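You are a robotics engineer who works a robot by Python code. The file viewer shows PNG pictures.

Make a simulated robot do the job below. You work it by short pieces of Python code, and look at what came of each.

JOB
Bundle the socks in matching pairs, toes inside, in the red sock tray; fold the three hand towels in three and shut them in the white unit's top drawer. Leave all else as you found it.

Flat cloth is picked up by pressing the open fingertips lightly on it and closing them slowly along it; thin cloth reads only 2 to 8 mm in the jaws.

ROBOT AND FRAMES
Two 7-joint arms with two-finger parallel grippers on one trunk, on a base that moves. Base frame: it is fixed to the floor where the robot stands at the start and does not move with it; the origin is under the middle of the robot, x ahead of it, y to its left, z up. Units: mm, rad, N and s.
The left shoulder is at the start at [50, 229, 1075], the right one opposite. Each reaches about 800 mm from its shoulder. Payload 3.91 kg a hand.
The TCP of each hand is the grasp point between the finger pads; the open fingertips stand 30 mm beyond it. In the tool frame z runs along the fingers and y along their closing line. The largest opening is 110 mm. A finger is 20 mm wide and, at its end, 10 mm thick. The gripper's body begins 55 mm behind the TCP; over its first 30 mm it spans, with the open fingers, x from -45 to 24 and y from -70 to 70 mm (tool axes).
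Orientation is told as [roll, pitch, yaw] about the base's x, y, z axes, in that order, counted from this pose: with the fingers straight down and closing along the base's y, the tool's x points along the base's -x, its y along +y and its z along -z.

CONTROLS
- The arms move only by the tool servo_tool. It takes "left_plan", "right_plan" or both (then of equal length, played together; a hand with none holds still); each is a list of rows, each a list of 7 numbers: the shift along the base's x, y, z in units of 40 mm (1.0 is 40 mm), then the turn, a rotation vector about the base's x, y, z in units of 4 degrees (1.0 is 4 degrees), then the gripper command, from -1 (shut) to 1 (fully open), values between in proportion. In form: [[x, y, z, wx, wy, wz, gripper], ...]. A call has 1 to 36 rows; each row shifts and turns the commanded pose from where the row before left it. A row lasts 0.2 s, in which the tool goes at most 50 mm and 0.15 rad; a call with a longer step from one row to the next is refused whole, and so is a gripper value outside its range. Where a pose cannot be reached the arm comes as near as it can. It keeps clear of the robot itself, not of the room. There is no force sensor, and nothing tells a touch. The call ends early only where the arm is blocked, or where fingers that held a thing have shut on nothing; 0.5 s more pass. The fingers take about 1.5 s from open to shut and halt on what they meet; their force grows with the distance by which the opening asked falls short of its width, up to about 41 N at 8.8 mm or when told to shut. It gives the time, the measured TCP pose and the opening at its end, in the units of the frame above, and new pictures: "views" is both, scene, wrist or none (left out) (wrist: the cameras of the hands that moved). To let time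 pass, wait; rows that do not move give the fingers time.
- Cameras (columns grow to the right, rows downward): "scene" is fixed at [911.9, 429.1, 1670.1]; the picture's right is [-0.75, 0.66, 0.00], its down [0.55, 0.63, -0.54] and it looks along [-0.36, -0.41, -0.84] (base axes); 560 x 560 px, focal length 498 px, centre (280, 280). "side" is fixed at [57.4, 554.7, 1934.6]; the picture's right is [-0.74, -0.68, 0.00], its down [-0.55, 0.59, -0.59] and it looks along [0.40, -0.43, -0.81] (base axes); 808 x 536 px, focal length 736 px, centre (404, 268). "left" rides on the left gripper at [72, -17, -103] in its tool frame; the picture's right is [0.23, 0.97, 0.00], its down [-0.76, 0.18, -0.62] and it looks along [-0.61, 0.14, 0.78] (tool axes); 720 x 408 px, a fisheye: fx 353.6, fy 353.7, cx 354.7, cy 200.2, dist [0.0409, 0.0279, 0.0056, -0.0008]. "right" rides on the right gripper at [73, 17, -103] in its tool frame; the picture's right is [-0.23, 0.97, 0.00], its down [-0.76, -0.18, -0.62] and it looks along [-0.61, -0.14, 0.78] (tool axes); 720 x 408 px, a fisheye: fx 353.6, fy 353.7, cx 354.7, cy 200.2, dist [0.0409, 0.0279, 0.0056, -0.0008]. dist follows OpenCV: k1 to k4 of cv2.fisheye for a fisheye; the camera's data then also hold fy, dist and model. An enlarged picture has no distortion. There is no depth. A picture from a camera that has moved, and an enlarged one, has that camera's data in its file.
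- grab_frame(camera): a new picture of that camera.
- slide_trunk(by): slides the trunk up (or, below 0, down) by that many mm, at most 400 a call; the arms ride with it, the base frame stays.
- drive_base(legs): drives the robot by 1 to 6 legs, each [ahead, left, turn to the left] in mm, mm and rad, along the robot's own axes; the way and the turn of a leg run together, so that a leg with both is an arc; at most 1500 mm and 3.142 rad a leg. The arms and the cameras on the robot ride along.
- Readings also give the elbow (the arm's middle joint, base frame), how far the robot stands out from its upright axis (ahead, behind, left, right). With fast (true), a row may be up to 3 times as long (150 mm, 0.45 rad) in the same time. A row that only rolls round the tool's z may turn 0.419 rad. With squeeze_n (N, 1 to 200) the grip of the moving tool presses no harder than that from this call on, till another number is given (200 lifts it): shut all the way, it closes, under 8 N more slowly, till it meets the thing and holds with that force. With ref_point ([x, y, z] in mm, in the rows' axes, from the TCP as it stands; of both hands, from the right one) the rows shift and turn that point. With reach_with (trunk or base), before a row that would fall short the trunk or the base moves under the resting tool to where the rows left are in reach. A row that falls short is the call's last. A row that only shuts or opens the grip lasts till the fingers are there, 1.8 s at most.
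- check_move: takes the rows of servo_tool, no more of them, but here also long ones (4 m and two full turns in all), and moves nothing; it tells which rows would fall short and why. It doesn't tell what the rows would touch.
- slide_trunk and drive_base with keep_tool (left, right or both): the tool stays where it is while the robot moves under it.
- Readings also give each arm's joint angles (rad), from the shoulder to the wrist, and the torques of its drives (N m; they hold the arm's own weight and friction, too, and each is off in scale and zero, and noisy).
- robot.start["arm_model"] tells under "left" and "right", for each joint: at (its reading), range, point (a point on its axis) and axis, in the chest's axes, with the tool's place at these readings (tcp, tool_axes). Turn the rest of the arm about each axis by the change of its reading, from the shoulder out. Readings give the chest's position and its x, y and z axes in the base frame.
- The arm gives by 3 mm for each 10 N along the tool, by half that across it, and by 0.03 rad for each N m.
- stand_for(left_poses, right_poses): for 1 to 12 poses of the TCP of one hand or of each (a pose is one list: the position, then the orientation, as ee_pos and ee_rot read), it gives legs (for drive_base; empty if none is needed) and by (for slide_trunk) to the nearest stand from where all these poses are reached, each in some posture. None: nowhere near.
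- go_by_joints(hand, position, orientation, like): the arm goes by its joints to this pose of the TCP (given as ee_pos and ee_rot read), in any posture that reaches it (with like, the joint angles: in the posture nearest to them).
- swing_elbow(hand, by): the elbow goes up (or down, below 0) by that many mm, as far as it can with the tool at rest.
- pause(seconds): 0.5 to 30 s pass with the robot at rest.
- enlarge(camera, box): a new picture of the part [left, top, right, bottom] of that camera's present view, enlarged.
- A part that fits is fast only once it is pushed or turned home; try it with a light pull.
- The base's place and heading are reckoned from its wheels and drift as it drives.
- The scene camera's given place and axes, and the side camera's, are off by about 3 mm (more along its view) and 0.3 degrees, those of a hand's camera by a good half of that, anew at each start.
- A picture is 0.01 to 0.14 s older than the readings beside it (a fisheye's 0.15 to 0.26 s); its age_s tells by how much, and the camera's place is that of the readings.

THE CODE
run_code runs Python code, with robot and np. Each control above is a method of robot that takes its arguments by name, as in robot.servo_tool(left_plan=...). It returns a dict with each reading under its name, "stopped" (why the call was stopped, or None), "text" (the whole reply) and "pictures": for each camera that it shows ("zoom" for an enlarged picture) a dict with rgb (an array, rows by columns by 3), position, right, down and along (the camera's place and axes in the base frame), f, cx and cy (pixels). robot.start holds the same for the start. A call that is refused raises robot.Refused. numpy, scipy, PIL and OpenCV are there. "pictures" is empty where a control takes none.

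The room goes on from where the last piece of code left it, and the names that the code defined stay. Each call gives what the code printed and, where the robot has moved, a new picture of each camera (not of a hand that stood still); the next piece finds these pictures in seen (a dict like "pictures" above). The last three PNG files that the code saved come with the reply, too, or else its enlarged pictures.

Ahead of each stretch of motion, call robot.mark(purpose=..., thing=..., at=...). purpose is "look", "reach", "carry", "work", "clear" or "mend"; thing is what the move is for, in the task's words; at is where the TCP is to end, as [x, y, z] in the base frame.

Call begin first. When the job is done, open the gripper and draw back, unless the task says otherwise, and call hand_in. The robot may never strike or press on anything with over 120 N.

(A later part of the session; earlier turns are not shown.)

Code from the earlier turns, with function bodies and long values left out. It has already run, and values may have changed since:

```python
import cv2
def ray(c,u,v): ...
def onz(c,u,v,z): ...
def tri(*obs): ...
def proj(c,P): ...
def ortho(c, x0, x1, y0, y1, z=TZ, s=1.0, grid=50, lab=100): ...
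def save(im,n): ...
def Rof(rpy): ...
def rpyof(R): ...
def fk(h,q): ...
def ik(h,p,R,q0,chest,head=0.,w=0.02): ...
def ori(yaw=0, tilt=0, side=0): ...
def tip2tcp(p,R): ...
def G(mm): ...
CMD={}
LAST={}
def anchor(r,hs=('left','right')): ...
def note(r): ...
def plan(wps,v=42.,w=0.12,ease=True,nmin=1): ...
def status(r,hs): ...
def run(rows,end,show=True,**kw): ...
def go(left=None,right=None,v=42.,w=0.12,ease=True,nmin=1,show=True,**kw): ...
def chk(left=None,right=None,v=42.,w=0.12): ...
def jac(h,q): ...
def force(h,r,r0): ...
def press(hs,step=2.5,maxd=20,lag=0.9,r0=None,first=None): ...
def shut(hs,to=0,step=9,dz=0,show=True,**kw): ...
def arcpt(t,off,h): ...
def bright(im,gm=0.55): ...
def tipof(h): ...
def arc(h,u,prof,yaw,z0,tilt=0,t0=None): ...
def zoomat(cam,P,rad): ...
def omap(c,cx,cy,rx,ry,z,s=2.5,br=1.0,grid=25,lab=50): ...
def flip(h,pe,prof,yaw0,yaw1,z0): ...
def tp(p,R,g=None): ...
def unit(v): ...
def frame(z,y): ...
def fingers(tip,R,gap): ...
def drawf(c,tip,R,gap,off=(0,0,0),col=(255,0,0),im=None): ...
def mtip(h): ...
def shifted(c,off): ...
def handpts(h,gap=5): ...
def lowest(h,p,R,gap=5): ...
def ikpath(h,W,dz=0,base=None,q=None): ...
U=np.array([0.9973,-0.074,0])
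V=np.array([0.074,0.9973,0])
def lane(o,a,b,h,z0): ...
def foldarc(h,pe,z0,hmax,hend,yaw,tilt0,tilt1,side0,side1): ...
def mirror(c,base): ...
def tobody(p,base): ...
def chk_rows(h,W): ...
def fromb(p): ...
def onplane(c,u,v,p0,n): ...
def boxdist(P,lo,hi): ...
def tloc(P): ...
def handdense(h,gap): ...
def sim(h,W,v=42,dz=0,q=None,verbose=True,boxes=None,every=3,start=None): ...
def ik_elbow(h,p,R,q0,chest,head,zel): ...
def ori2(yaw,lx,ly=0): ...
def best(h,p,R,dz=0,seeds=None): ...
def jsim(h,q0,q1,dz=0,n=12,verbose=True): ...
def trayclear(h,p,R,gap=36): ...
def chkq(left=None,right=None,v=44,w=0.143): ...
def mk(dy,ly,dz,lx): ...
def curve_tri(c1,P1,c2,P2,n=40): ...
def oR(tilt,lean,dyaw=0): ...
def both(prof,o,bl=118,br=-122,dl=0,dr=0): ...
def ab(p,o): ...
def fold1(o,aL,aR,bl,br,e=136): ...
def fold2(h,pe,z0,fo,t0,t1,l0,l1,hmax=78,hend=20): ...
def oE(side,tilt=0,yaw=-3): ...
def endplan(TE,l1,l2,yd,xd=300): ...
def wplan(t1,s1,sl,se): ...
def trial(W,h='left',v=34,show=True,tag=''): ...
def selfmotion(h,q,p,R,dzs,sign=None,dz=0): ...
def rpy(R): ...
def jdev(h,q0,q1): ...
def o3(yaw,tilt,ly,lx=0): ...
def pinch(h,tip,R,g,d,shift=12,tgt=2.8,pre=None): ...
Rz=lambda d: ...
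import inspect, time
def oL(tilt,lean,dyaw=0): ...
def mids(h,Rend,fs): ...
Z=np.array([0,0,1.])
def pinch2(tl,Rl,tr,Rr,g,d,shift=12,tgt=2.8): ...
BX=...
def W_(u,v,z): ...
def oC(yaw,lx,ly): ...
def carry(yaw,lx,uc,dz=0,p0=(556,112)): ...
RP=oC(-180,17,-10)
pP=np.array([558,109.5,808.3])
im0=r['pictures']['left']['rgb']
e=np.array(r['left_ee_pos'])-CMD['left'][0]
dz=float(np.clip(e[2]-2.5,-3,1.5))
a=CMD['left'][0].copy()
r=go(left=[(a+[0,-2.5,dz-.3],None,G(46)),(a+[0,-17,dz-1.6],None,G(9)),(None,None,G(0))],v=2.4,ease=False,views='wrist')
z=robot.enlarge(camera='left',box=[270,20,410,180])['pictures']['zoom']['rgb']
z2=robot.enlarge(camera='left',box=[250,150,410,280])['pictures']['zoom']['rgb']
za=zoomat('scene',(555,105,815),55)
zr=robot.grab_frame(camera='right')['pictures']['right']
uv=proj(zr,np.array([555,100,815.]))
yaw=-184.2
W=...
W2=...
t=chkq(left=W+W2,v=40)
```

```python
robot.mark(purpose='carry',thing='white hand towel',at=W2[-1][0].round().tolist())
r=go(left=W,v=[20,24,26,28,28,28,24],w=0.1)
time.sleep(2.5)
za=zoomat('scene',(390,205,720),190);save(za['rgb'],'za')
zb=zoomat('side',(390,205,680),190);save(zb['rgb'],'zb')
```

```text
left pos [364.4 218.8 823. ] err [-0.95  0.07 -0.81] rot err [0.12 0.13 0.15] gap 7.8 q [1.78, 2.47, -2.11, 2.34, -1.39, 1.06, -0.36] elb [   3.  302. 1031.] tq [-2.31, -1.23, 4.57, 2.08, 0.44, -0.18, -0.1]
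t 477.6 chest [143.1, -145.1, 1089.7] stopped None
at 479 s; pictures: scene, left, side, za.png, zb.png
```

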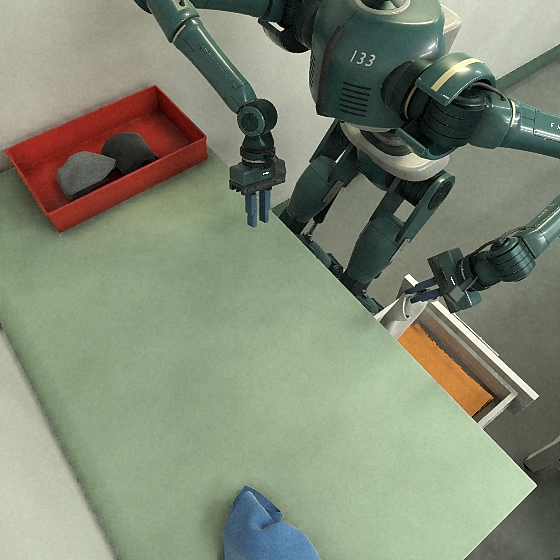

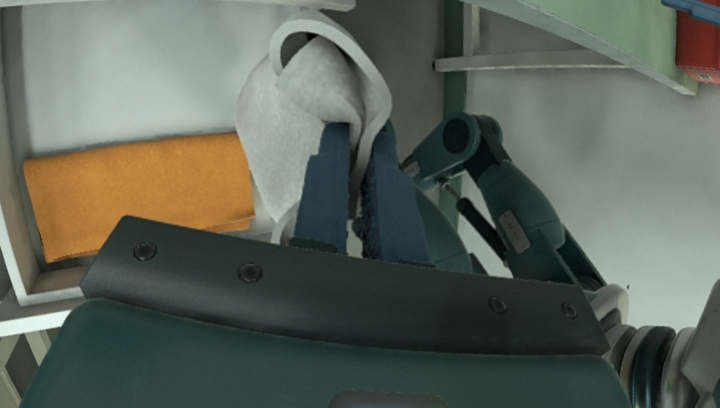

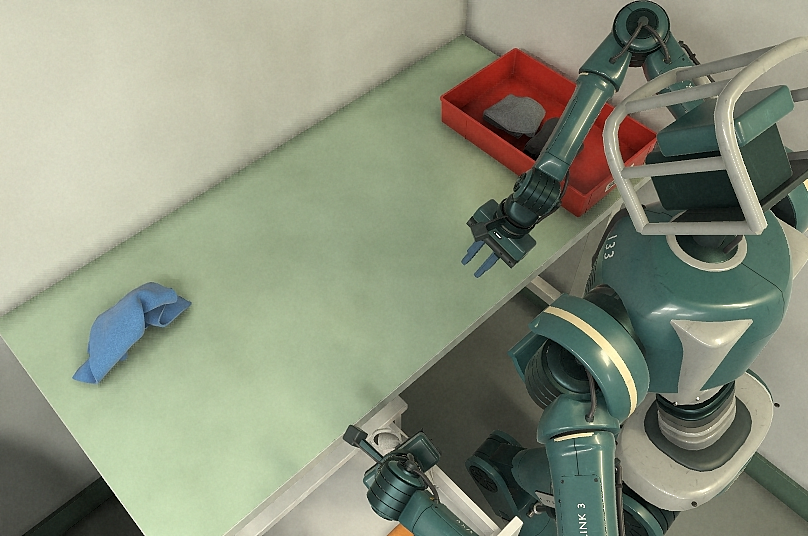

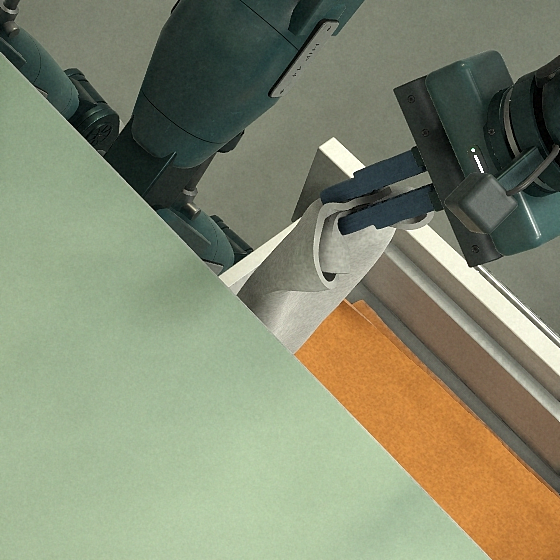

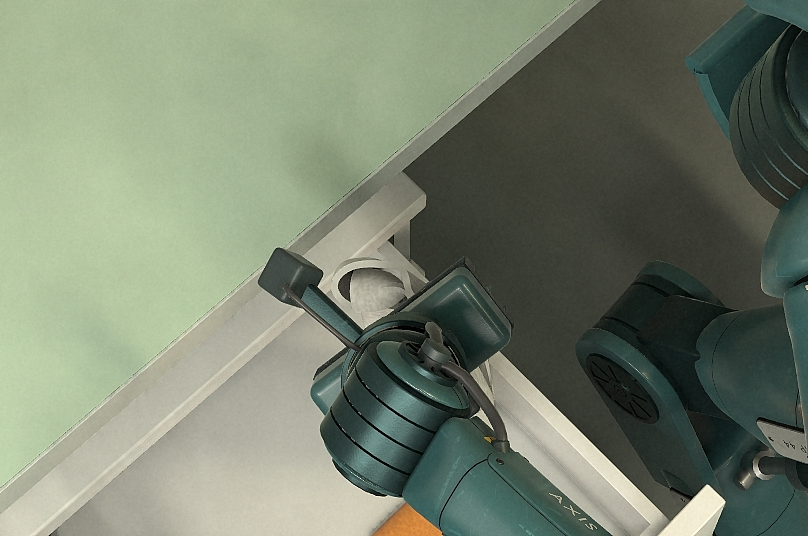

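```python
cl=robot.grab_frame(camera='left')['pictures']['left']
z=robot.enlarge(camera='left',box=[170,0,450,270])['pictures']['zoom'];save(z['rgb'],'z1')
save(omap(cl,390,300,170,220,495,s=2.2),'ma')
print(cl['position'],tloc(tipof('left')))
```

```text
[397.6 279.3 930. ] [-86.01 198.02 800.  ]
at 479 s; pictures: z1.png, ma.png
```

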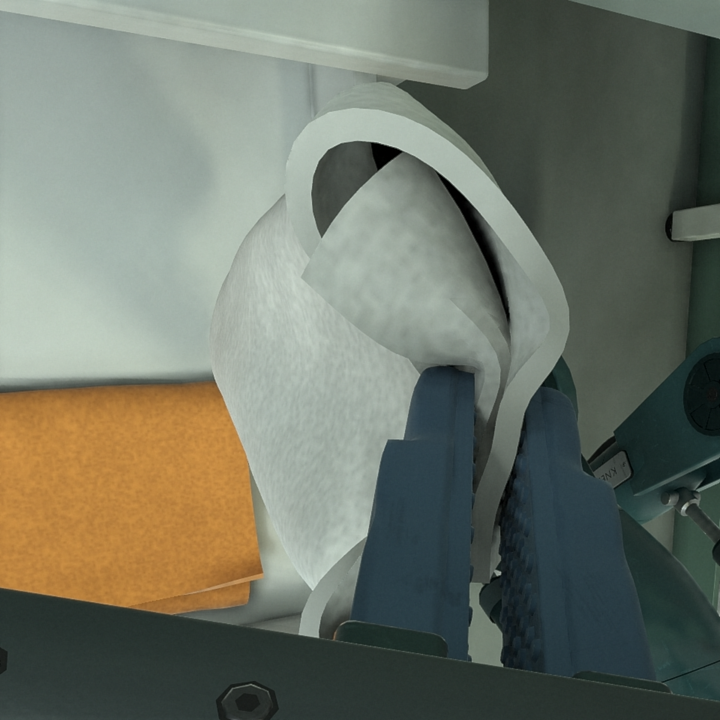

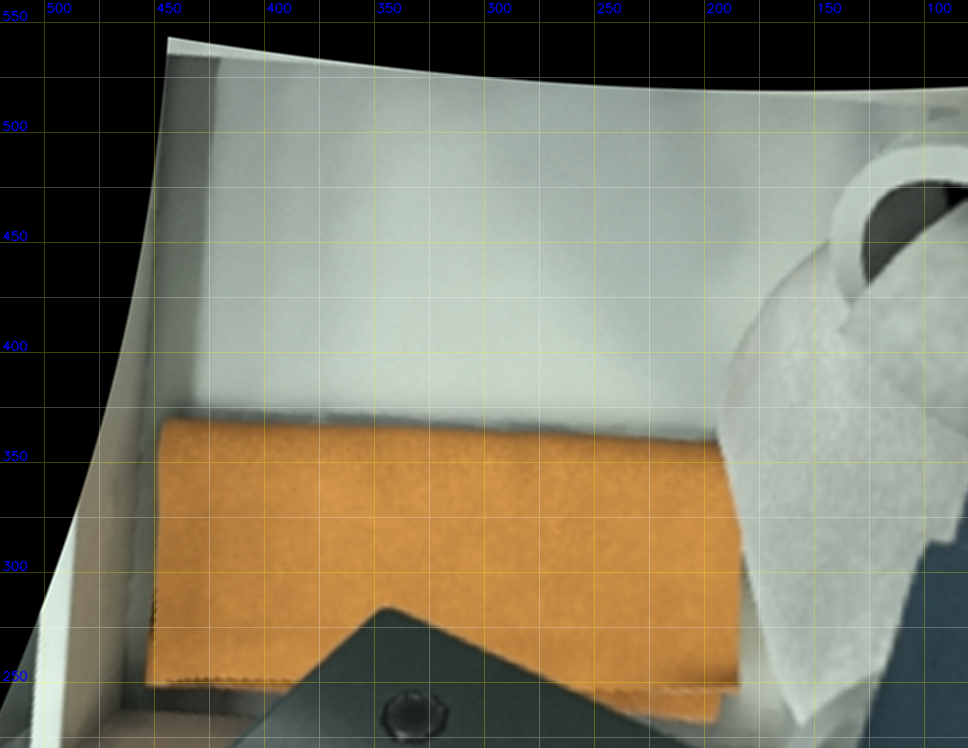

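```python
def ony(c,u,v,y):
    o,d=ray(c,u,v);return o+d*(y-o[1])/d[1]
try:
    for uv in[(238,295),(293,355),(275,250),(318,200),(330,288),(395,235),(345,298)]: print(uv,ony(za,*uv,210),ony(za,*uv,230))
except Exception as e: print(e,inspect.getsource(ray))
W2=[tp(W_(-68,192,762),oC(yaw,26,-26)),tp(W_(-42,180,732),oC(yaw,26,-25)),tp(W_(-43,212,699),oC(yaw,29,-24)),tp(W_(-54,277,637),oC(yaw,32,-22)),tp(W_(-47,342,576),oC(yaw,29,-20)),tp(W_(-41,383,543),oC(yaw,24,-19)),tp(W_(-40,395,521),oC(yaw,21,-18))]
sim('left',W2,v=18,every=2,boxes=BX)
print(chkq(left=W2,v=18))
```

```text
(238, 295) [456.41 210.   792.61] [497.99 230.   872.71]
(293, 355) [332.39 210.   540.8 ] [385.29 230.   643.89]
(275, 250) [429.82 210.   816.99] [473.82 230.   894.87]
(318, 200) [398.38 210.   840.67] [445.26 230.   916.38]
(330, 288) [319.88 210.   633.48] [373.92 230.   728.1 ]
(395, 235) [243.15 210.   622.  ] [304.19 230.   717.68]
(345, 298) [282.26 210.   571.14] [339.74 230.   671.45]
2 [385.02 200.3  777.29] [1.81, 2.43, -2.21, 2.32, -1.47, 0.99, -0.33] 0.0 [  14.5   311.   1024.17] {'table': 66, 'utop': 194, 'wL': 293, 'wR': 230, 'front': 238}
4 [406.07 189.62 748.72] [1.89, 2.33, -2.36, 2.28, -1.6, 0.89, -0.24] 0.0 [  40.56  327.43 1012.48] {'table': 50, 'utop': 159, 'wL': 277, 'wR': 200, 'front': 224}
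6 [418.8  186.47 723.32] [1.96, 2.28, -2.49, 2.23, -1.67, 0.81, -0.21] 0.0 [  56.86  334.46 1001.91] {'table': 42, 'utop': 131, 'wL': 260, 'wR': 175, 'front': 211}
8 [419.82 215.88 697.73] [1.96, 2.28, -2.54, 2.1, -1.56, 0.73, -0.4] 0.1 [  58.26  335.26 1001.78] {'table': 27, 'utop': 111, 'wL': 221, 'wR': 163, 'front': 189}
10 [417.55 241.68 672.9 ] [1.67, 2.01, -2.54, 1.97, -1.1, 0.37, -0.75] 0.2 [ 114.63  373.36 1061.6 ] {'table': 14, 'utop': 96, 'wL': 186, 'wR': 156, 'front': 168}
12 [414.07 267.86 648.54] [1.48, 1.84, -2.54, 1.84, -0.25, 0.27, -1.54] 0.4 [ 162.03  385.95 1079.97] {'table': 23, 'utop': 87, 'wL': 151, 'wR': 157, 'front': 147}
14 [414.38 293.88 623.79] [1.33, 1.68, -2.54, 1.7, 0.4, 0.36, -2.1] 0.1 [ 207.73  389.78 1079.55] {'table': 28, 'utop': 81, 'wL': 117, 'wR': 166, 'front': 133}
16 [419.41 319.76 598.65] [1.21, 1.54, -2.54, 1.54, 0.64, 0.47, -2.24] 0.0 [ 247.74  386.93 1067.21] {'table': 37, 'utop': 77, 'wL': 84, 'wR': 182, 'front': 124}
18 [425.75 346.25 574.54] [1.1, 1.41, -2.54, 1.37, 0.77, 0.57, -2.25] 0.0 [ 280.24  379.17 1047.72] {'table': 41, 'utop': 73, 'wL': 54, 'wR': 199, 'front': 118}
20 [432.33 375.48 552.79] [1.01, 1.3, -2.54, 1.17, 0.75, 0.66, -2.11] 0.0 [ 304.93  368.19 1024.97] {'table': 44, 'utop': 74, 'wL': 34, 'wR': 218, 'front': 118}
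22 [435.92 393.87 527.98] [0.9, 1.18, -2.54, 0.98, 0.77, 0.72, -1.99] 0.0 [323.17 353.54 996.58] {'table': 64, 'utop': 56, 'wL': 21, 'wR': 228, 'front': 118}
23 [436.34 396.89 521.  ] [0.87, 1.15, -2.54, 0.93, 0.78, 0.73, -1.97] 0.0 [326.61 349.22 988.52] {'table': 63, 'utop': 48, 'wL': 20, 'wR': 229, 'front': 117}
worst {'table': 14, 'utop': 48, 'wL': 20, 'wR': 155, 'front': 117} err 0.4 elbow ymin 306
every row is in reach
at 479 s; pictures: scene, side
```

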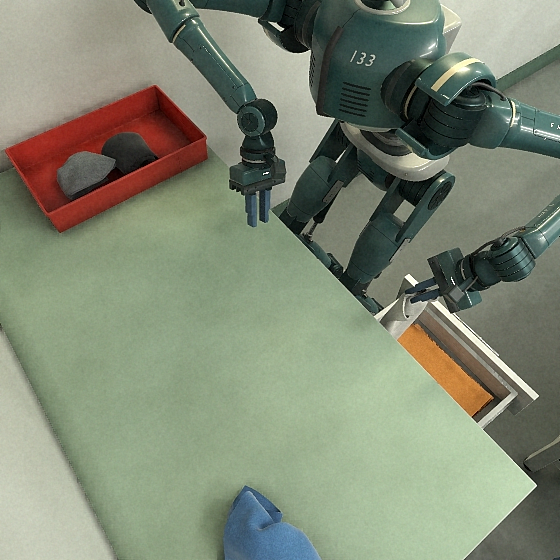

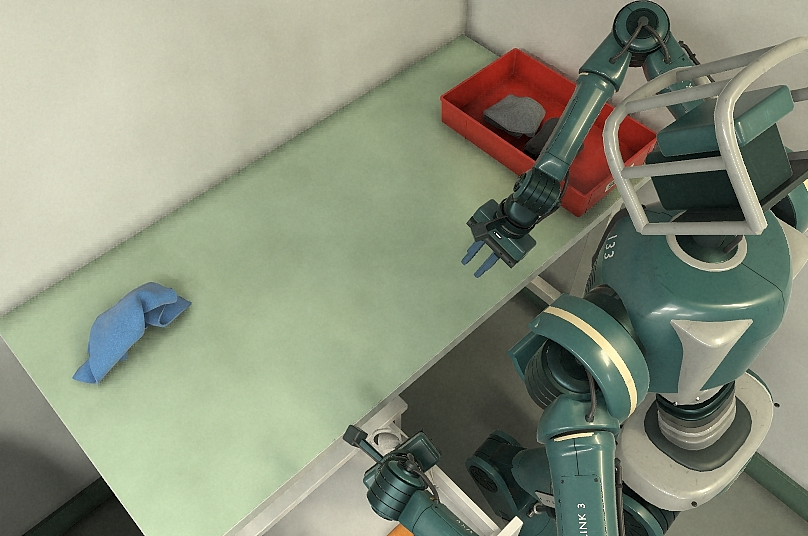

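```python
W2=[tp(W_(-68,192,762),oC(yaw,26,-26)),tp(W_(-41,180,732),oC(yaw,27,-25)),tp(W_(-46,212,699),oC(yaw,32,-24)),tp(W_(-53,277,637),oC(yaw,32,-22)),tp(W_(-46,342,576),oC(yaw,29,-20)),tp(W_(-41,381,545),oC(yaw,24,-19)),tp(W_(-40,392,524),oC(yaw,21,-18))]
sim('left',W2,v=18,verbose=False,boxes=BX)
t=chkq(left=W2,v=18);print(t)
if 'every row' in t:
    r=go(left=W2,v=[16,14,16,18,20,18,14],w=0.1,views='both')
    cl=r['pictures']['left']
    save(omap(cl,420,300,150,220,500,s=2.2),'ma')
    zb=zoomat('side',(440,290,510),200);save(zb['rgb'],'zb')
```

```text
worst {'table': 21, 'utop': 51, 'wL': 19, 'wR': 155, 'front': 118} err 16.2 elbow ymin 268
every row is in reach
left pos [426.  403.4 550.4] err [-0.6  -0.5  -0.24] rot err [ 0.44 -0.24  0.21] gap 7.6 q [0.75, 1.23, -2.25, 0.99, 0.54, 0.64, -1.89] elb [304. 360. 994.] tq [4.21, 10.62, 0.41, -2.55, 0.13, 0.31, 0.08]
t 484.1 chest [143.1, -145.1, 1089.4] stopped None
at 484 s; pictures: scene, left, side, ma.png, zb.png
```

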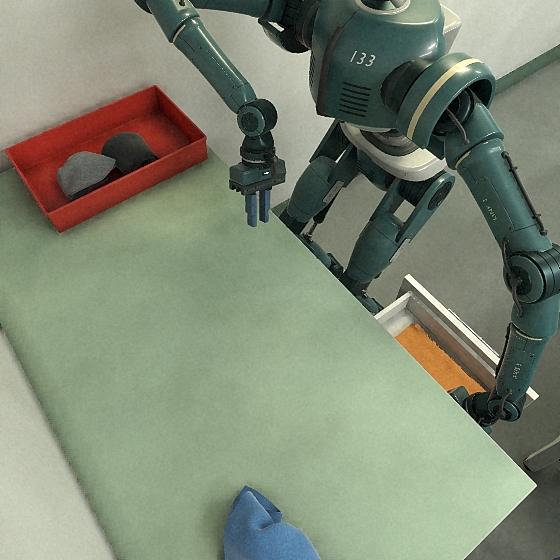

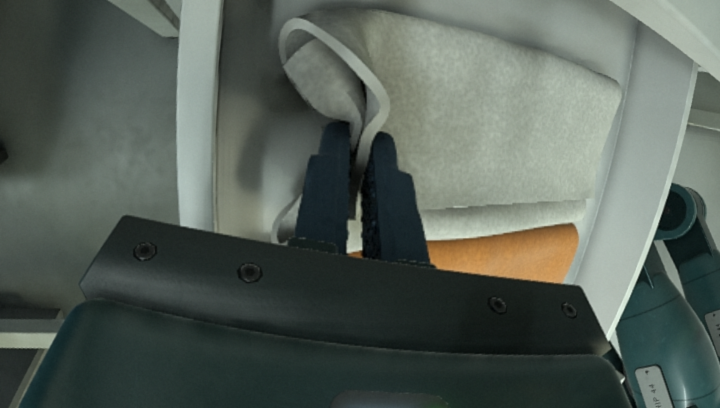

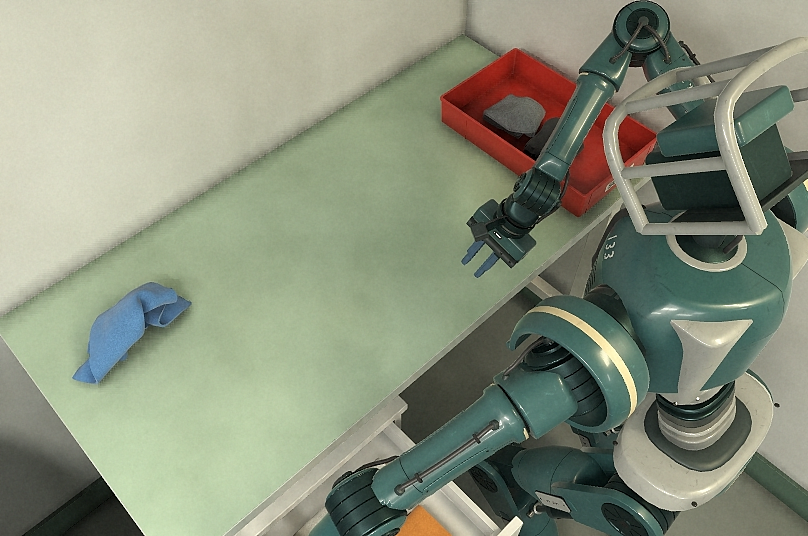

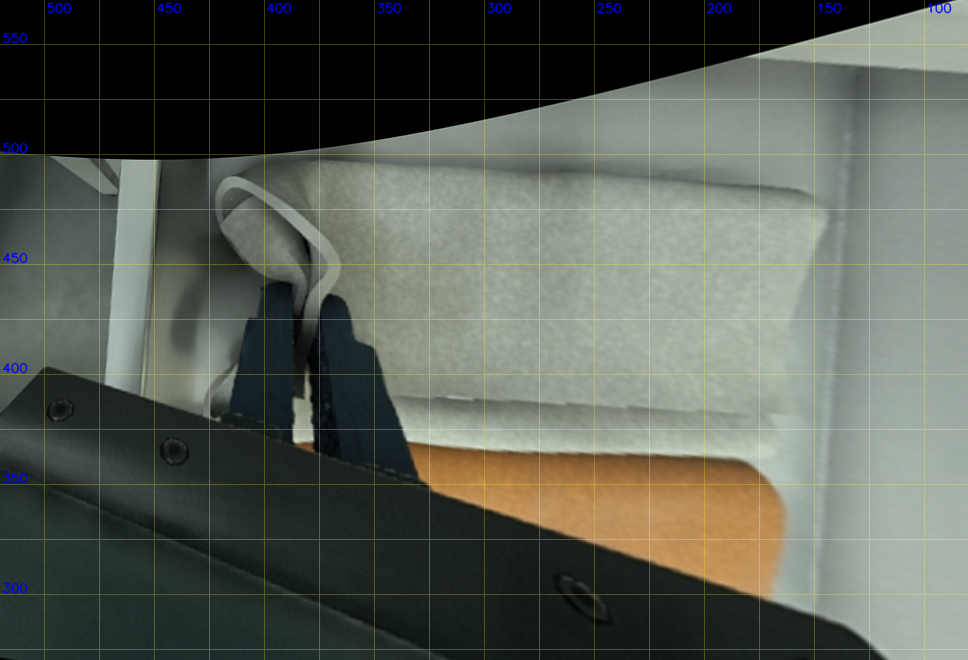

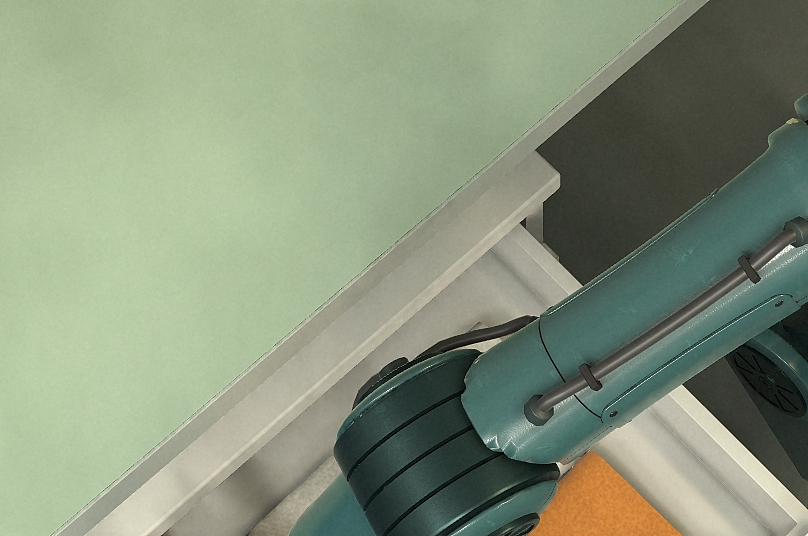

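```python
t0=tipof('left');R_=CMD['left'][1]
W=[tp(t0+V*3+Z*3,oC(yaw,21,-16),G(24)),tp(t0+V*20+Z*4,oC(yaw,21,-11),G(24)),tp(t0+V*22+Z*40-U*14,oC(yaw,22,-10),G(24)),tp(t0+V*10+Z*75-U*40,oC(yaw,22,-10),G(28))]
sim('left',W,v=14,every=1,boxes=BX)
t=chkq(left=W,v=14);print(t)
if 'every row' in t:
    robot.mark(purpose='clear',thing='white hand towel',at=W[-1][0].round().tolist())
    r=go(left=W,v=[1.6,7,14,20],w=0.1,ease=False,views='both')
    cl=r['pictures']['left']
    save(omap(cl,400,300,150,200,503,s=2.4),'ma')
```

```text
1 [436.52 399.62 527.34] [0.78, 1.26, -2.25, 1.03, 0.53, 0.58, -1.89] 0.0 [ 301.44  363.36 1002.23] {'table': 62, 'utop': 58, 'wL': 22, 'wR': 228, 'front': 120}
2 [437.59 413.76 527.97] [0.78, 1.28, -2.23, 1.06, 0.55, 0.5, -1.92] 0.0 [ 298.06  365.75 1006.71] {'table': 60, 'utop': 63, 'wL': 10, 'wR': 234, 'front': 120}
3 [435.18 415.54 536.41] [0.8, 1.32, -2.23, 1.1, 0.53, 0.48, -1.93] 0.0 [ 292.22  369.93 1015.84] {'table': 52, 'utop': 72, 'wL': 9, 'wR': 237, 'front': 120}
4 [429.3  416.53 551.83] [0.85, 1.39, -2.23, 1.18, 0.49, 0.45, -1.93] 0.0 [ 280.52  376.56 1032.08] {'table': 39, 'utop': 80, 'wL': 19, 'wR': 241, 'front': 119}
5 [422.82 416.85 565.75] [0.89, 1.45, -2.24, 1.25, 0.43, 0.42, -1.92] 0.0 [ 267.97  381.58 1046.17] {'table': 34, 'utop': 82, 'wL': 21, 'wR': 245, 'front': 118}
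6 [415.79 415.42 576.98] [0.92, 1.5, -2.24, 1.31, 0.36, 0.4, -1.88] 0.0 [ 256.2   384.95 1057.39] {'table': 35, 'utop': 87, 'wL': 28, 'wR': 247, 'front': 116}
7 [407.6  412.16 587.61] [0.94, 1.56, -2.23, 1.38, 0.29, 0.37, -1.85] 0.0 [ 243.22  387.53 1068.07] {'table': 40, 'utop': 95, 'wL': 38, 'wR': 248, 'front': 113}
8 [400.8  408.84 595.15] [0.94, 1.6, -2.21, 1.42, 0.24, 0.36, -1.83] 0.0 [ 233.31  388.84 1075.74] {'table': 44, 'utop': 102, 'wL': 46, 'wR': 248, 'front': 111}
9 [396.96 406.83 599.  ] [0.94, 1.62, -2.2, 1.45, 0.22, 0.35, -1.82] 0.0 [ 228.13  389.32 1079.72] {'table': 44, 'utop': 105, 'wL': 50, 'wR': 248, 'front': 111}
worst {'table': 34, 'utop': 58, 'wL': 9, 'wR': 228, 'front': 111} err 0.0 elbow ymin 363
every row is in reach
left pos [384.3 412.5 625.8] err [-2.01 -0.35 -0.59] rot err [ 0.45 -0.21  0.06] gap 26.8 q [0.83, 1.62, -2.11, 1.46, 0.28, 0.34, -1.87] elb [ 228.  389. 1080.] tq [2.17, 10.6, 1.79, -1.42, 0.21, 0.29, -0.01]
t 487.4 chest [143.3, -145.1, 1089.0] stopped None
at 487 s; pictures: scene, left, side, ma.png
```

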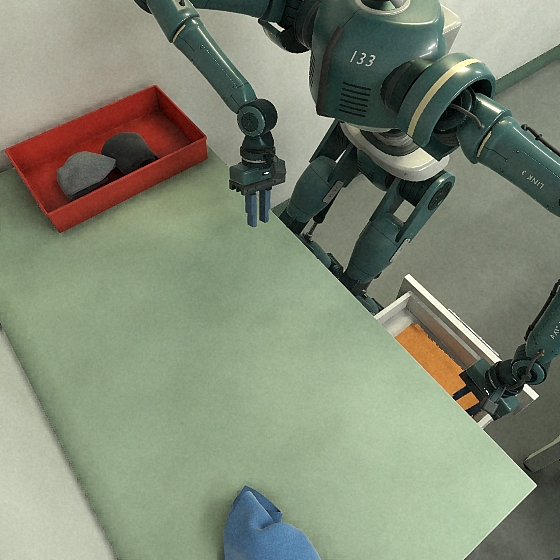

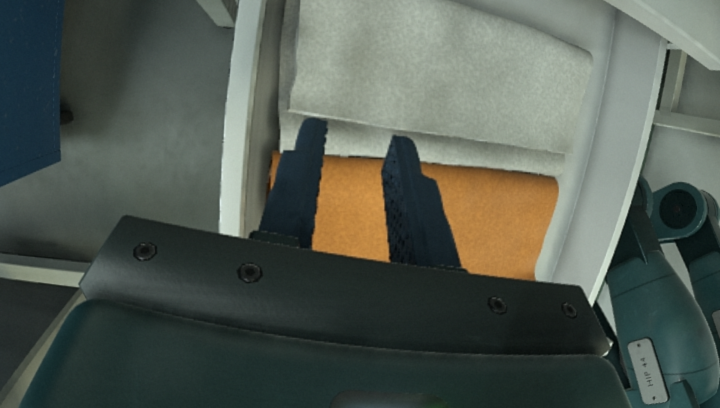

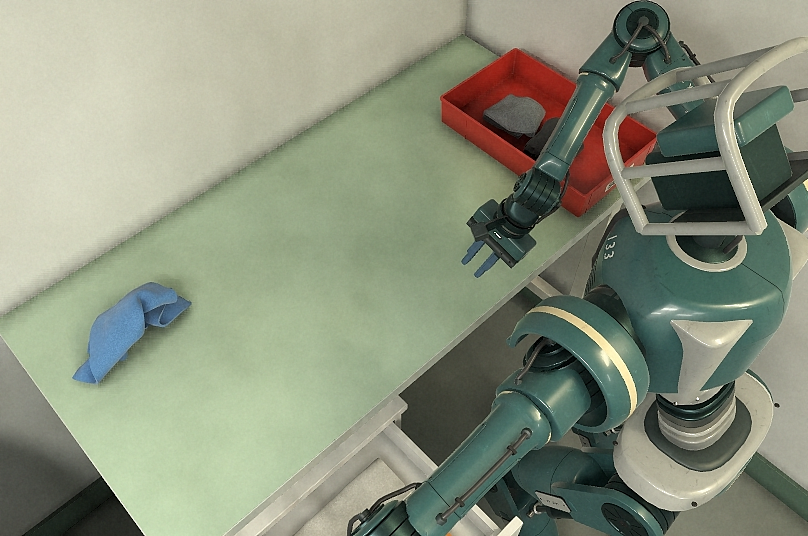

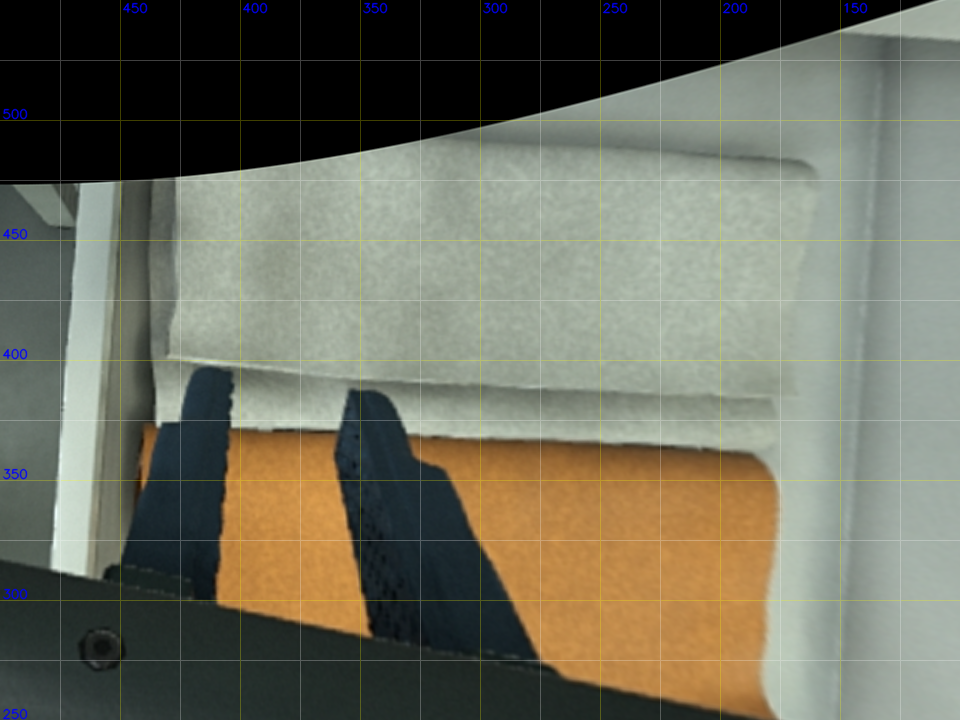

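```python
za=robot.enlarge(camera='scene',box=[205,470,335,560])['pictures']['zoom']
zb=robot.enlarge(camera='side',box=[50,265,215,395])['pictures']['zoom']
save(bright(za['rgb'],0.8),'za');save(bright(zb['rgb'],0.8),'zb');save(omap(zb,890,385,110,160,805,s=3,br=0.8),'mb')
zaB,zbB=za,zb
```

```text
at 487 s; pictures: za.png, zb.png, mb.png
```

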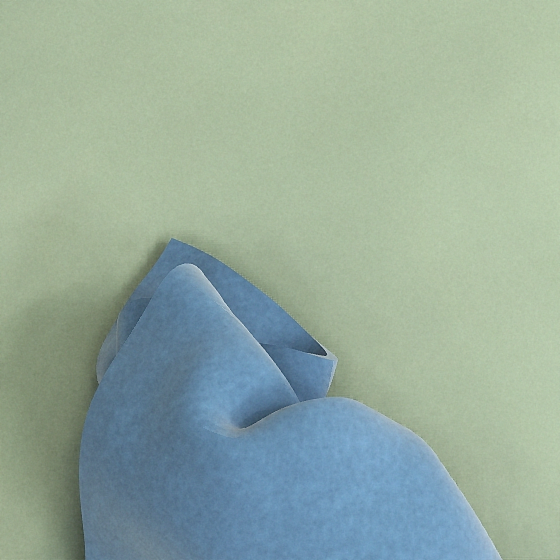

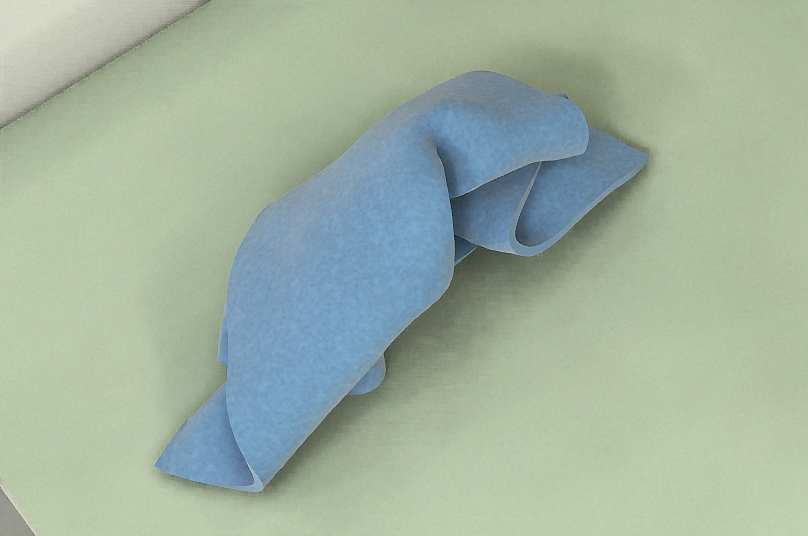

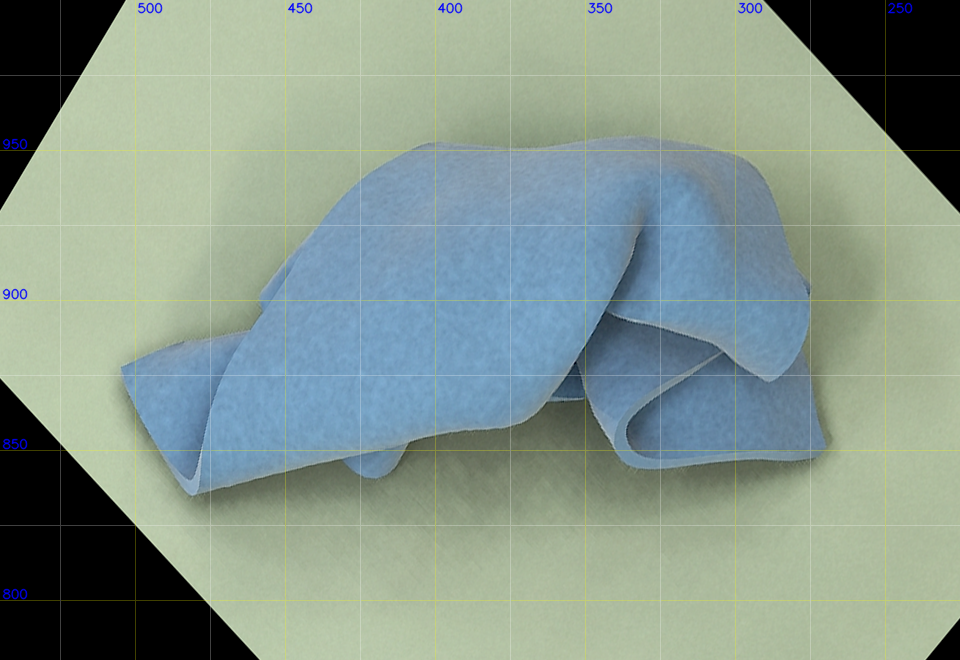

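```python
print('corner',tri((zaB,172,238),(zbB,648,155)))
print('loop',tri((zaB,335,360),(zbB,525,255)))
print('lobe',tri((zaB,188,265),(zbB,586,140)))
print('edge',tri((zaB,265,345),(zbB,541,163)))
print(onz(zaB,172,238,805),onz(zaB,135,290,805),onz(zbB,648,155,805),onz(zbB,592,128,805))
def oF(az,tilt,side=0): return ori(az-180,-tilt,side)
RB=oF(16,35);print(RB)
pB=np.array([866,276,809.])
hov=pB-RB[:,2]*75
for name,W in dict(
 a=[tp((372,385,720),oC(yaw,26,-16)),tp((385,335,860),oC(-180,28,-18),G(32)),tp((520,275,915),oC(-174,30,-8)),tp((700,250,905),oF(14,34)),tp(hov,RB,G(32))],
 b=[tp((372,395,720),oC(yaw,28,-12)),tp((400,380,865),oC(-180,32,-10),G(32)),tp((540,330,905),oC(-174,33,-2)),tp((700,270,895),oF(14,35)),tp(hov,RB,G(32))],
 ).items():
    print(name);sim('left',W,v=40,every=2,boxes=BX);print(chkq(left=W,v=40,w=0.12))
```

```text
corner (array([850.68, 271.02, 804.63]), [1.4, 1.4])
loop (array([833.89, 344.56, 825.3 ]), [2.4, 2.4])
lobe (array([854.59, 290.08, 836.34]), [0.9, 0.9])
edge (array([850.62, 321.79, 848.36]), [7.6, 7.6])
[850.85 272.55 805.  ] [872.81 277.64 805.  ] [850.48 269.63 805.  ] [880.58 277.66 805.  ]
[[ 0.79  0.28  0.55]
 [ 0.23 -0.96  0.16]
 [ 0.57  0.   -0.82]]
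a
2 [380.94 399.4  652.23] [0.74, 1.8, -1.95, 1.6, 0.07, 0.41, -1.72] 0.0 [ 193.93  387.65 1122.73] {'table': 53, 'utop': 126, 'wL': 100, 'wR': 260, 'front': 135}
4 [372.12 382.61 730.37] [0.63, 2.03, -1.77, 1.78, -0.03, 0.51, -1.63] 0.0 [ 160.65  371.24 1182.52] {'table': 92, 'utop': 173, 'wL': 178, 'wR': 286, 'front': 188}
6 [377.38 356.84 815.11] [0.5, 2.26, -1.57, 1.98, -0.05, 0.58, -1.48] 0.0 [ 142.85  336.54 1249.28] {'table': 85, 'utop': 234, 'wL': 265, 'wR': 331, 'front': 259}
8 [392.78 326.66 871.6 ] [0.44, 2.44, -1.42, 2.13, -0.01, 0.59, -1.35] 0.0 [ 136.25  301.92 1292.37] {'table': 94, 'utop': 276, 'wL': 327, 'wR': 363, 'front': 316}
10 [462.84 292.96 906.  ] [0.25, 2.5, -1.09, 2.23, 0.09, 0.42, -1.12] 0.0 [ 176.05  281.24 1322.47] {'table': 93, 'utop': 288, 'wL': 371, 'wR': 382, 'front': 384}
12 [543.48 269.65 914.73] [-0.02, 2.53, -0.73, 2.19, 0.21, 0.23, -0.93] 0.0 [ 246.39  264.94 1335.56] {'table': 102, 'utop': 293, 'wL': 387, 'wR': 382, 'front': 434}
14 [623.29 254.32 911.13] [-0.27, 2.54, -0.4, 2.07, -0.93, 0.12, 0.45] 1.2 [ 310.36  255.11 1325.05] {'table': 101, 'utop': 292, 'wL': 390, 'wR': 373, 'front': 450}
16 [703.45 250.03 904.62] [-0.53, 2.54, -0.11, 1.85, -1.57, 0.3, 1.22] 0.1 [ 370.61  245.81 1297.09] {'table': 96, 'utop': 287, 'wL': 385, 'wR': 365, 'front': 450}
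18 [780.68 255.69 886.14] [-0.81, 2.5, 0.12, 1.51, -1.36, 0.4, 0.97] 0.1 [ 419.55  247.96 1245.72] {'table': 77, 'utop': 268, 'wL': 363, 'wR': 351, 'front': 450}
20 [824.65 264.14 870.44] [-1.01, 2.49, 0.28, 1.26, -1.24, 0.46, 0.8] 0.0 [ 446.49  244.67 1206.04] {'table': 62, 'utop': 253, 'wL': 347, 'wR': 346, 'front': 450}
worst {'table': 43, 'utop': 112, 'wL': 68, 'wR': 254, 'front': 118} err 1.2 elbow ymin 245
every row is in reach
b
2 [380.2  402.03 650.88] [0.77, 1.81, -1.99, 1.62, 0.13, 0.37, -1.79] 0.0 [ 190.76  387.46 1122.74] {'table': 56, 'utop': 127, 'wL': 98, 'wR': 261, 'front': 134}
4 [372.22 394.27 728.32] [0.67, 2.04, -1.83, 1.8, 0.05, 0.44, -1.73] 0.0 [ 152.65  369.94 1181.91] {'table': 101, 'utop': 174, 'wL': 174, 'wR': 293, 'front': 187}
6 [383.42 387.52 817.1 ] [0.53, 2.27, -1.6, 1.96, 0.04, 0.51, -1.59] 0.0 [ 136.33  335.2  1248.52] {'table': 83, 'utop': 237, 'wL': 261, 'wR': 349, 'front': 264}
8 [407.67 376.86 872.17] [0.45, 2.41, -1.45, 2.04, 0.08, 0.52, -1.46] 0.0 [ 136.06  308.11 1285.31] {'table': 91, 'utop': 274, 'wL': 317, 'wR': 386, 'front': 324}
10 [478.69 351.76 897.83] [0.25, 2.43, -1.13, 2.11, 0.16, 0.35, -1.26] 0.0 [ 181.45  297.62 1308.02] {'table': 86, 'utop': 280, 'wL': 347, 'wR': 397, 'front': 385}
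12 [558.42 322.69 904.82] [-0.05, 2.46, -0.78, 2.09, 0.28, 0.18, -1.07] 0.0 [ 251.81  283.93 1319.15] {'table': 94, 'utop': 285, 'wL': 360, 'wR': 391, 'front': 429}
14 [630.3  288.98 901.15] [-0.33, 2.54, -0.47, 2.02, 0.33, 0.01, -0.85] 2.0 [ 322.96  255.17 1319.3 ] {'table': 91, 'utop': 282, 'wL': 367, 'wR': 374, 'front': 450}
16 [703.66 269.69 894.62] [-0.56, 2.54, -0.17, 1.83, 1.48, -0.23, -1.85] 0.1 [ 374.82  246.44 1293.28] {'table': 86, 'utop': 277, 'wL': 368, 'wR': 362, 'front': 450}
18 [779.76 264.9  881.19] [-0.82, 2.48, 0.11, 1.5, 1.77, -0.38, -2.17] 0.1 [ 418.8   251.92 1242.38] {'table': 72, 'utop': 263, 'wL': 355, 'wR': 350, 'front': 450}
20 [824.65 264.14 870.44] [-1.01, 2.49, 0.28, 1.26, 1.9, -0.46, -2.34] 0.0 [ 446.43  244.74 1206.05] {'table': 62, 'utop': 253, 'wL': 347, 'wR': 346, 'front': 450}
worst {'table': 45, 'utop': 112, 'wL': 67, 'wR': 254, 'front': 117} err 2.0 elbow ymin 245
every row is in reach
at 487 s; pictures: scene, side
```

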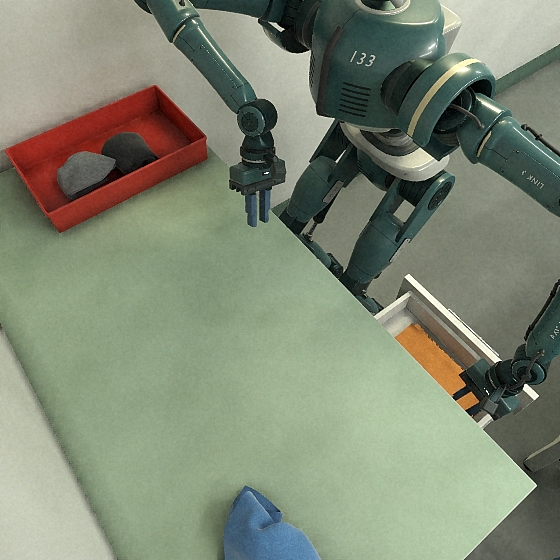

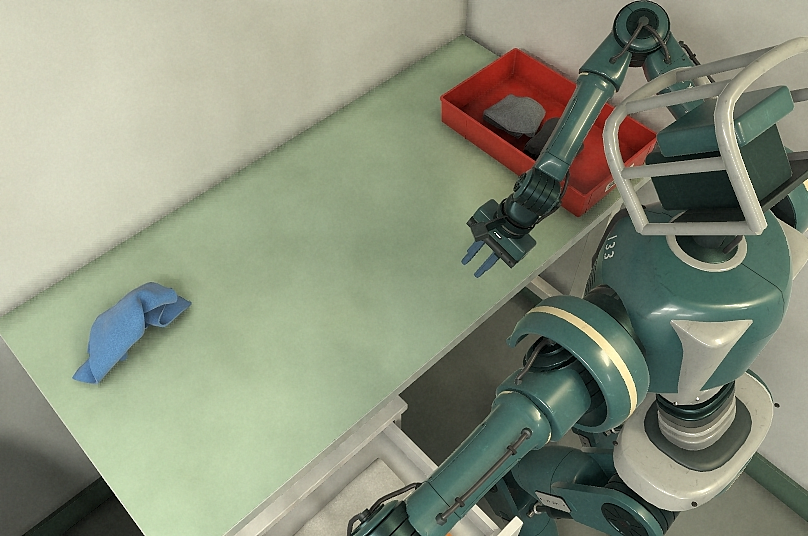

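```python
def qpath(h,W,v=44,q=None,start=None):
    sv=list(CMD[h])
    if start is not None: CMD[h]=list(start)
    rows,end,path=plan({h:W},v,0.14);CMD[h]=sv
    P,Rs,g=path[h];q=np.array(LAST[h+'_joint angles']) if q is None else np.array(q)
    ch=np.array(LAST['chest position']);hd=LAST['robot x, y, heading'][2];Q=[];E=0;C=1e9
    for i in range(1,len(P)):
        R=Rs[i].as_matrix();HP=tloc(handdense(h,(g[i]+1)*55)@R.T+P[i])
        C=min(C,min(boxdist(HP,np.array(lo),np.array(hi)).min() for lo,hi in BX.values()))
    if C<22: return None,99,C
    for i in range(1,len(P)):
        q,e1,e2,el=ik(h,P[i],Rs[i].as_matrix(),q,ch,hd);Q.append(q);E=max(E,e1+100*e2)
    return np.array(Q),E,C
rng=np.random.default_rng(1);res=[];t0_=time.time()
while time.time()-t0_<50:
    a=rng.uniform([-130,200,690,-10,-40],[-70,460,740,30,10]);b=rng.uniform([-110,150,835,-25,-45],[-40,460,880,35,10]);c=rng.uniform([60,120,860,-10,-40],[160,380,930,35,5])
    W=[tp(W_(*a[:3]),oC(-184,a[3],a[4])),tp(W_(*b[:3]),oC(-182,b[3],b[4]),G(32)),tp(W_(*c[:3]),oC(-174,c[3],c[4])),tp(hov,RB,G(32))]
    Q,E,C=qpath('left',W)
    if Q is not None: res.append((Q[:,0].min(),E,C,len(Q),Q[-1],a,b,c))
print(len(res))
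for x in sorted([x for x in res if x[4][0]>0.5],key=lambda x:-x[0])[:12]: print(round(x[0],2),round(x[1],1),round(x[2]),x[3],x[4],x[5].round(),x[6].round(),x[7].round())
```

```text
129
0.77 22.7 39 22 [ 1.16  0.94 -1.02  1.26  0.92 -1.19 -2.5 ] [-80. 213. 731.  23.   6.] [-63. 200. 855.   1. -10.] [ 98. 296. 874.   6. -16.]
0.75 6.4 43 26 [ 2.03  0.81 -2.54  1.26  1.6  -0.64 -2.28] [-90. 242. 719.  27.   5.] [-51. 237. 878. -13. -23.] [ 71. 267. 911.  21. -40.]
0.7 4.7 45 26 [ 1.21  0.96 -1.12  1.26  0.96 -1.16 -2.47] [-108.  230.  716.   22.    5.] [-42. 264. 846. -18. -21.] [141. 181. 919.  22. -31.]
0.5 0.1 45 21 [ 1.07  0.9  -0.85  1.26 -2.3   1.25  0.59] [-99. 447. 697.  28. -24.] [-80. 407. 853.   8. -43.] [135. 260. 883.  25. -26.]
0.48 10.7 35 23 [ 1.82  0.94 -2.12  1.26  1.37 -0.82 -2.3 ] [-83. 240. 699.  21.   6.] [-99. 168. 872.   9. -32.] [ 65. 263. 871.  31.   1.]
0.46 58.9 46 24 [ 1.48  0.99 -1.55  1.26  1.13 -1.03 -2.39] [-114.  202.  722.   19.    2.] [-90. 217. 864.  23.   8.] [ 75. 245. 923.   9. -13.]
0.45 34.1 44 26 [ 1.6   0.99 -1.74  1.26  1.21 -0.96 -2.36] [-99. 233. 690.  22.   6.] [-105.  354.  837.   10.  -11.] [119. 377. 903.  -3.   2.]
0.42 12.9 37 27 [ 1.98  0.86 -2.43  1.26  1.53 -0.69 -2.28] [-76. 226. 705.  24.  -5.] [-45. 413. 844.   0.   9.] [130. 326. 866.  33. -15.]
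0.42 0.1 24 21 [ 1.02  0.87 -0.76  1.26 -2.34  1.28  0.56] [-103.  349.  709.    7.  -24.] [-64. 441. 879.  -2. -43.] [123. 368. 927.  21. -23.]
0.37 0.1 25 23 [ 1.09  0.91 -0.89  1.26 -2.28  1.23  0.61] [-126.  335.  691.   -4.  -39.] [-49. 252. 858.  22.  -7.] [153. 247. 909.  29. -35.]
0.36 0.1 27 26 [ 1.01  0.86 -0.73  1.26 -2.36  1.28  0.56] [-114.  336.  695.    5.  -31.] [-103.  187.  840.   25.  -35.] [ 71. 336. 927.  23. -37.]
0.35 41.0 40 23 [ 1.03  0.88 -0.78  1.26  0.81 -1.27 -2.57] [-113.  212.  702.    7.    3.] [-46. 156. 856.  16.  -4.] [ 76. 122. 877.   4. -32.]
at 487 s; pictures: none, as the robot has not moved
```

```python
def mk(x):
    a,b,c=x[:5],x[5:10],x[10:15]
    return [tp(W_(*a[:3]),oC(-184,a[3],a[4])),tp(W_(*b[:3]),oC(-182,b[3],b[4]),G(32)),tp(W_(*c[:3]),oC(-174,c[3],c[4])),tp(hov,RB,G(32))]
def sc(x):
    Q,E,C=qpath('left',mk(x))
    if Q is None: return -99,None
    dq=np.abs(np.diff(np.vstack([LAST['left_joint angles'],Q]),axis=0)).max()
    s=min(Q[:,0].min(),0.85)*2+min(Q[-1,0],1.6)*.5-E*.1-0.03*len(Q)-max(0,dq-.3)*2+min(C,35)*.01+(0 if Q[-1,5]>0 else -.5)
    return s,(Q[:,0].min().round(2),round(E,1),round(C),len(Q),round(dq,2),Q[-1])
x=np.array([-99,447,697,28,-24,-80,407,853,8,-43,135,260,883,25,-26.]);best,info=sc(x);t0_=time.time()
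sg=np.array([12,25,15,6,7]*3)
while time.time()-t0_<55:
    y=x+rng.normal(size=15)*sg*(rng.random(15)<.5);y[[4,9,14]]=np.clip(y[[4,9,14]],-50,10);s,i=sc(y)
    if s>best: best,info,x=s,i,y
print(best,info,x.round());xb=x
sim('left',mk(x),v=44,every=2,boxes=BX);print(chkq(left=mk(x),v=44,w=0.14))
```

```text
2.019181705176031 (np.float64(0.81), np.float64(0.0), 36, 20, np.float64(0.28), array([ 1.3 ,  0.98, -1.27,  1.26, -2.12,  1.11,  0.7 ])) [-90. 424. 716.  24. -39. -65. 344. 813.   3. -50.  73. 289. 900.  31. -50.]
2 [392.8  426.05 634.6 ] [0.81, 1.66, -2.05, 1.3, 0.07, 0.68, -1.68] 0.0 [ 222.55  389.74 1088.36] {'table': 38, 'utop': 111, 'wL': 73, 'wR': 281, 'front': 127}
4 [389.88 432.06 688.16] [0.82, 1.66, -2.0, 1.11, -0.0, 1.1, -1.61] 0.0 [ 222.04  389.76 1089.8 ] {'table': 35, 'utop': 130, 'wL': 122, 'wR': 311, 'front': 157}
6 [388.99 419.39 740.92] [0.84, 1.7, -1.86, 1.09, -0.19, 1.34, -1.39] 0.0 [ 214.68  389.76 1099.45] {'table': 38, 'utop': 161, 'wL': 173, 'wR': 333, 'front': 191}
8 [400.08 367.06 792.64] [0.84, 1.79, -1.62, 1.31, -0.43, 1.43, -0.96] 0.0 [ 197.75  388.04 1120.83] {'table': 54, 'utop': 190, 'wL': 234, 'wR': 333, 'front': 240}
10 [436.33 324.84 845.23] [0.89, 1.85, -1.48, 1.48, -0.44, 1.43, -0.77] 0.0 [ 183.87  385.71 1132.4 ] {'table': 33, 'utop': 223, 'wL': 288, 'wR': 343, 'front': 298}
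12 [514.54 290.63 894.36] [0.98, 1.81, -1.35, 1.54, -0.41, 1.31, -0.67] 0.0 [ 192.82  387.59 1122.64] {'table': 69, 'utop': 260, 'wL': 329, 'wR': 367, 'front': 373}
14 [582.11 275.4  897.83] [1.01, 1.72, -1.26, 1.57, -0.56, 1.11, -0.5] 0.0 [ 216.17  389.32 1108.27] {'table': 74, 'utop': 265, 'wL': 343, 'wR': 368, 'front': 420}
16 [645.2  266.39 893.85] [1.05, 1.59, -1.16, 1.61, -0.95, 0.96, -0.13] 0.0 [ 249.41  387.57 1089.88] {'table': 73, 'utop': 264, 'wL': 359, 'wR': 367, 'front': 448}
18 [706.19 261.03 888.89] [1.14, 1.42, -1.15, 1.58, -1.41, 0.96, 0.25] 0.0 [ 297.4   377.03 1069.08] {'table': 72, 'utop': 263, 'wL': 358, 'wR': 363, 'front': 433}
20 [764.75 259.92 881.8 ] [1.24, 1.22, -1.2, 1.48, -1.79, 1.03, 0.53] 0.0 [ 353.4   353.24 1054.6 ] {'table': 69, 'utop': 260, 'wL': 354, 'wR': 353, 'front': 429}
22 [813.76 262.9  872.91] [1.3, 1.02, -1.26, 1.31, -2.06, 1.1, 0.68] 0.0 [ 402.93  319.97 1047.25] {'table': 63, 'utop': 254, 'wL': 348, 'wR': 346, 'front': 434}
23 [824.65 264.14 870.44] [1.31, 0.98, -1.28, 1.26, -2.11, 1.11, 0.7] 0.0 [ 414.    310.49 1046.02] {'table': 62, 'utop': 253, 'wL': 347, 'wR': 346, 'front': 435}
worst {'table': 33, 'utop': 107, 'wL': 56, 'wR': 264, 'front': 116} err 0.0 elbow ymin 310
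every row is in reach
at 487 s; pictures: scene, side
```

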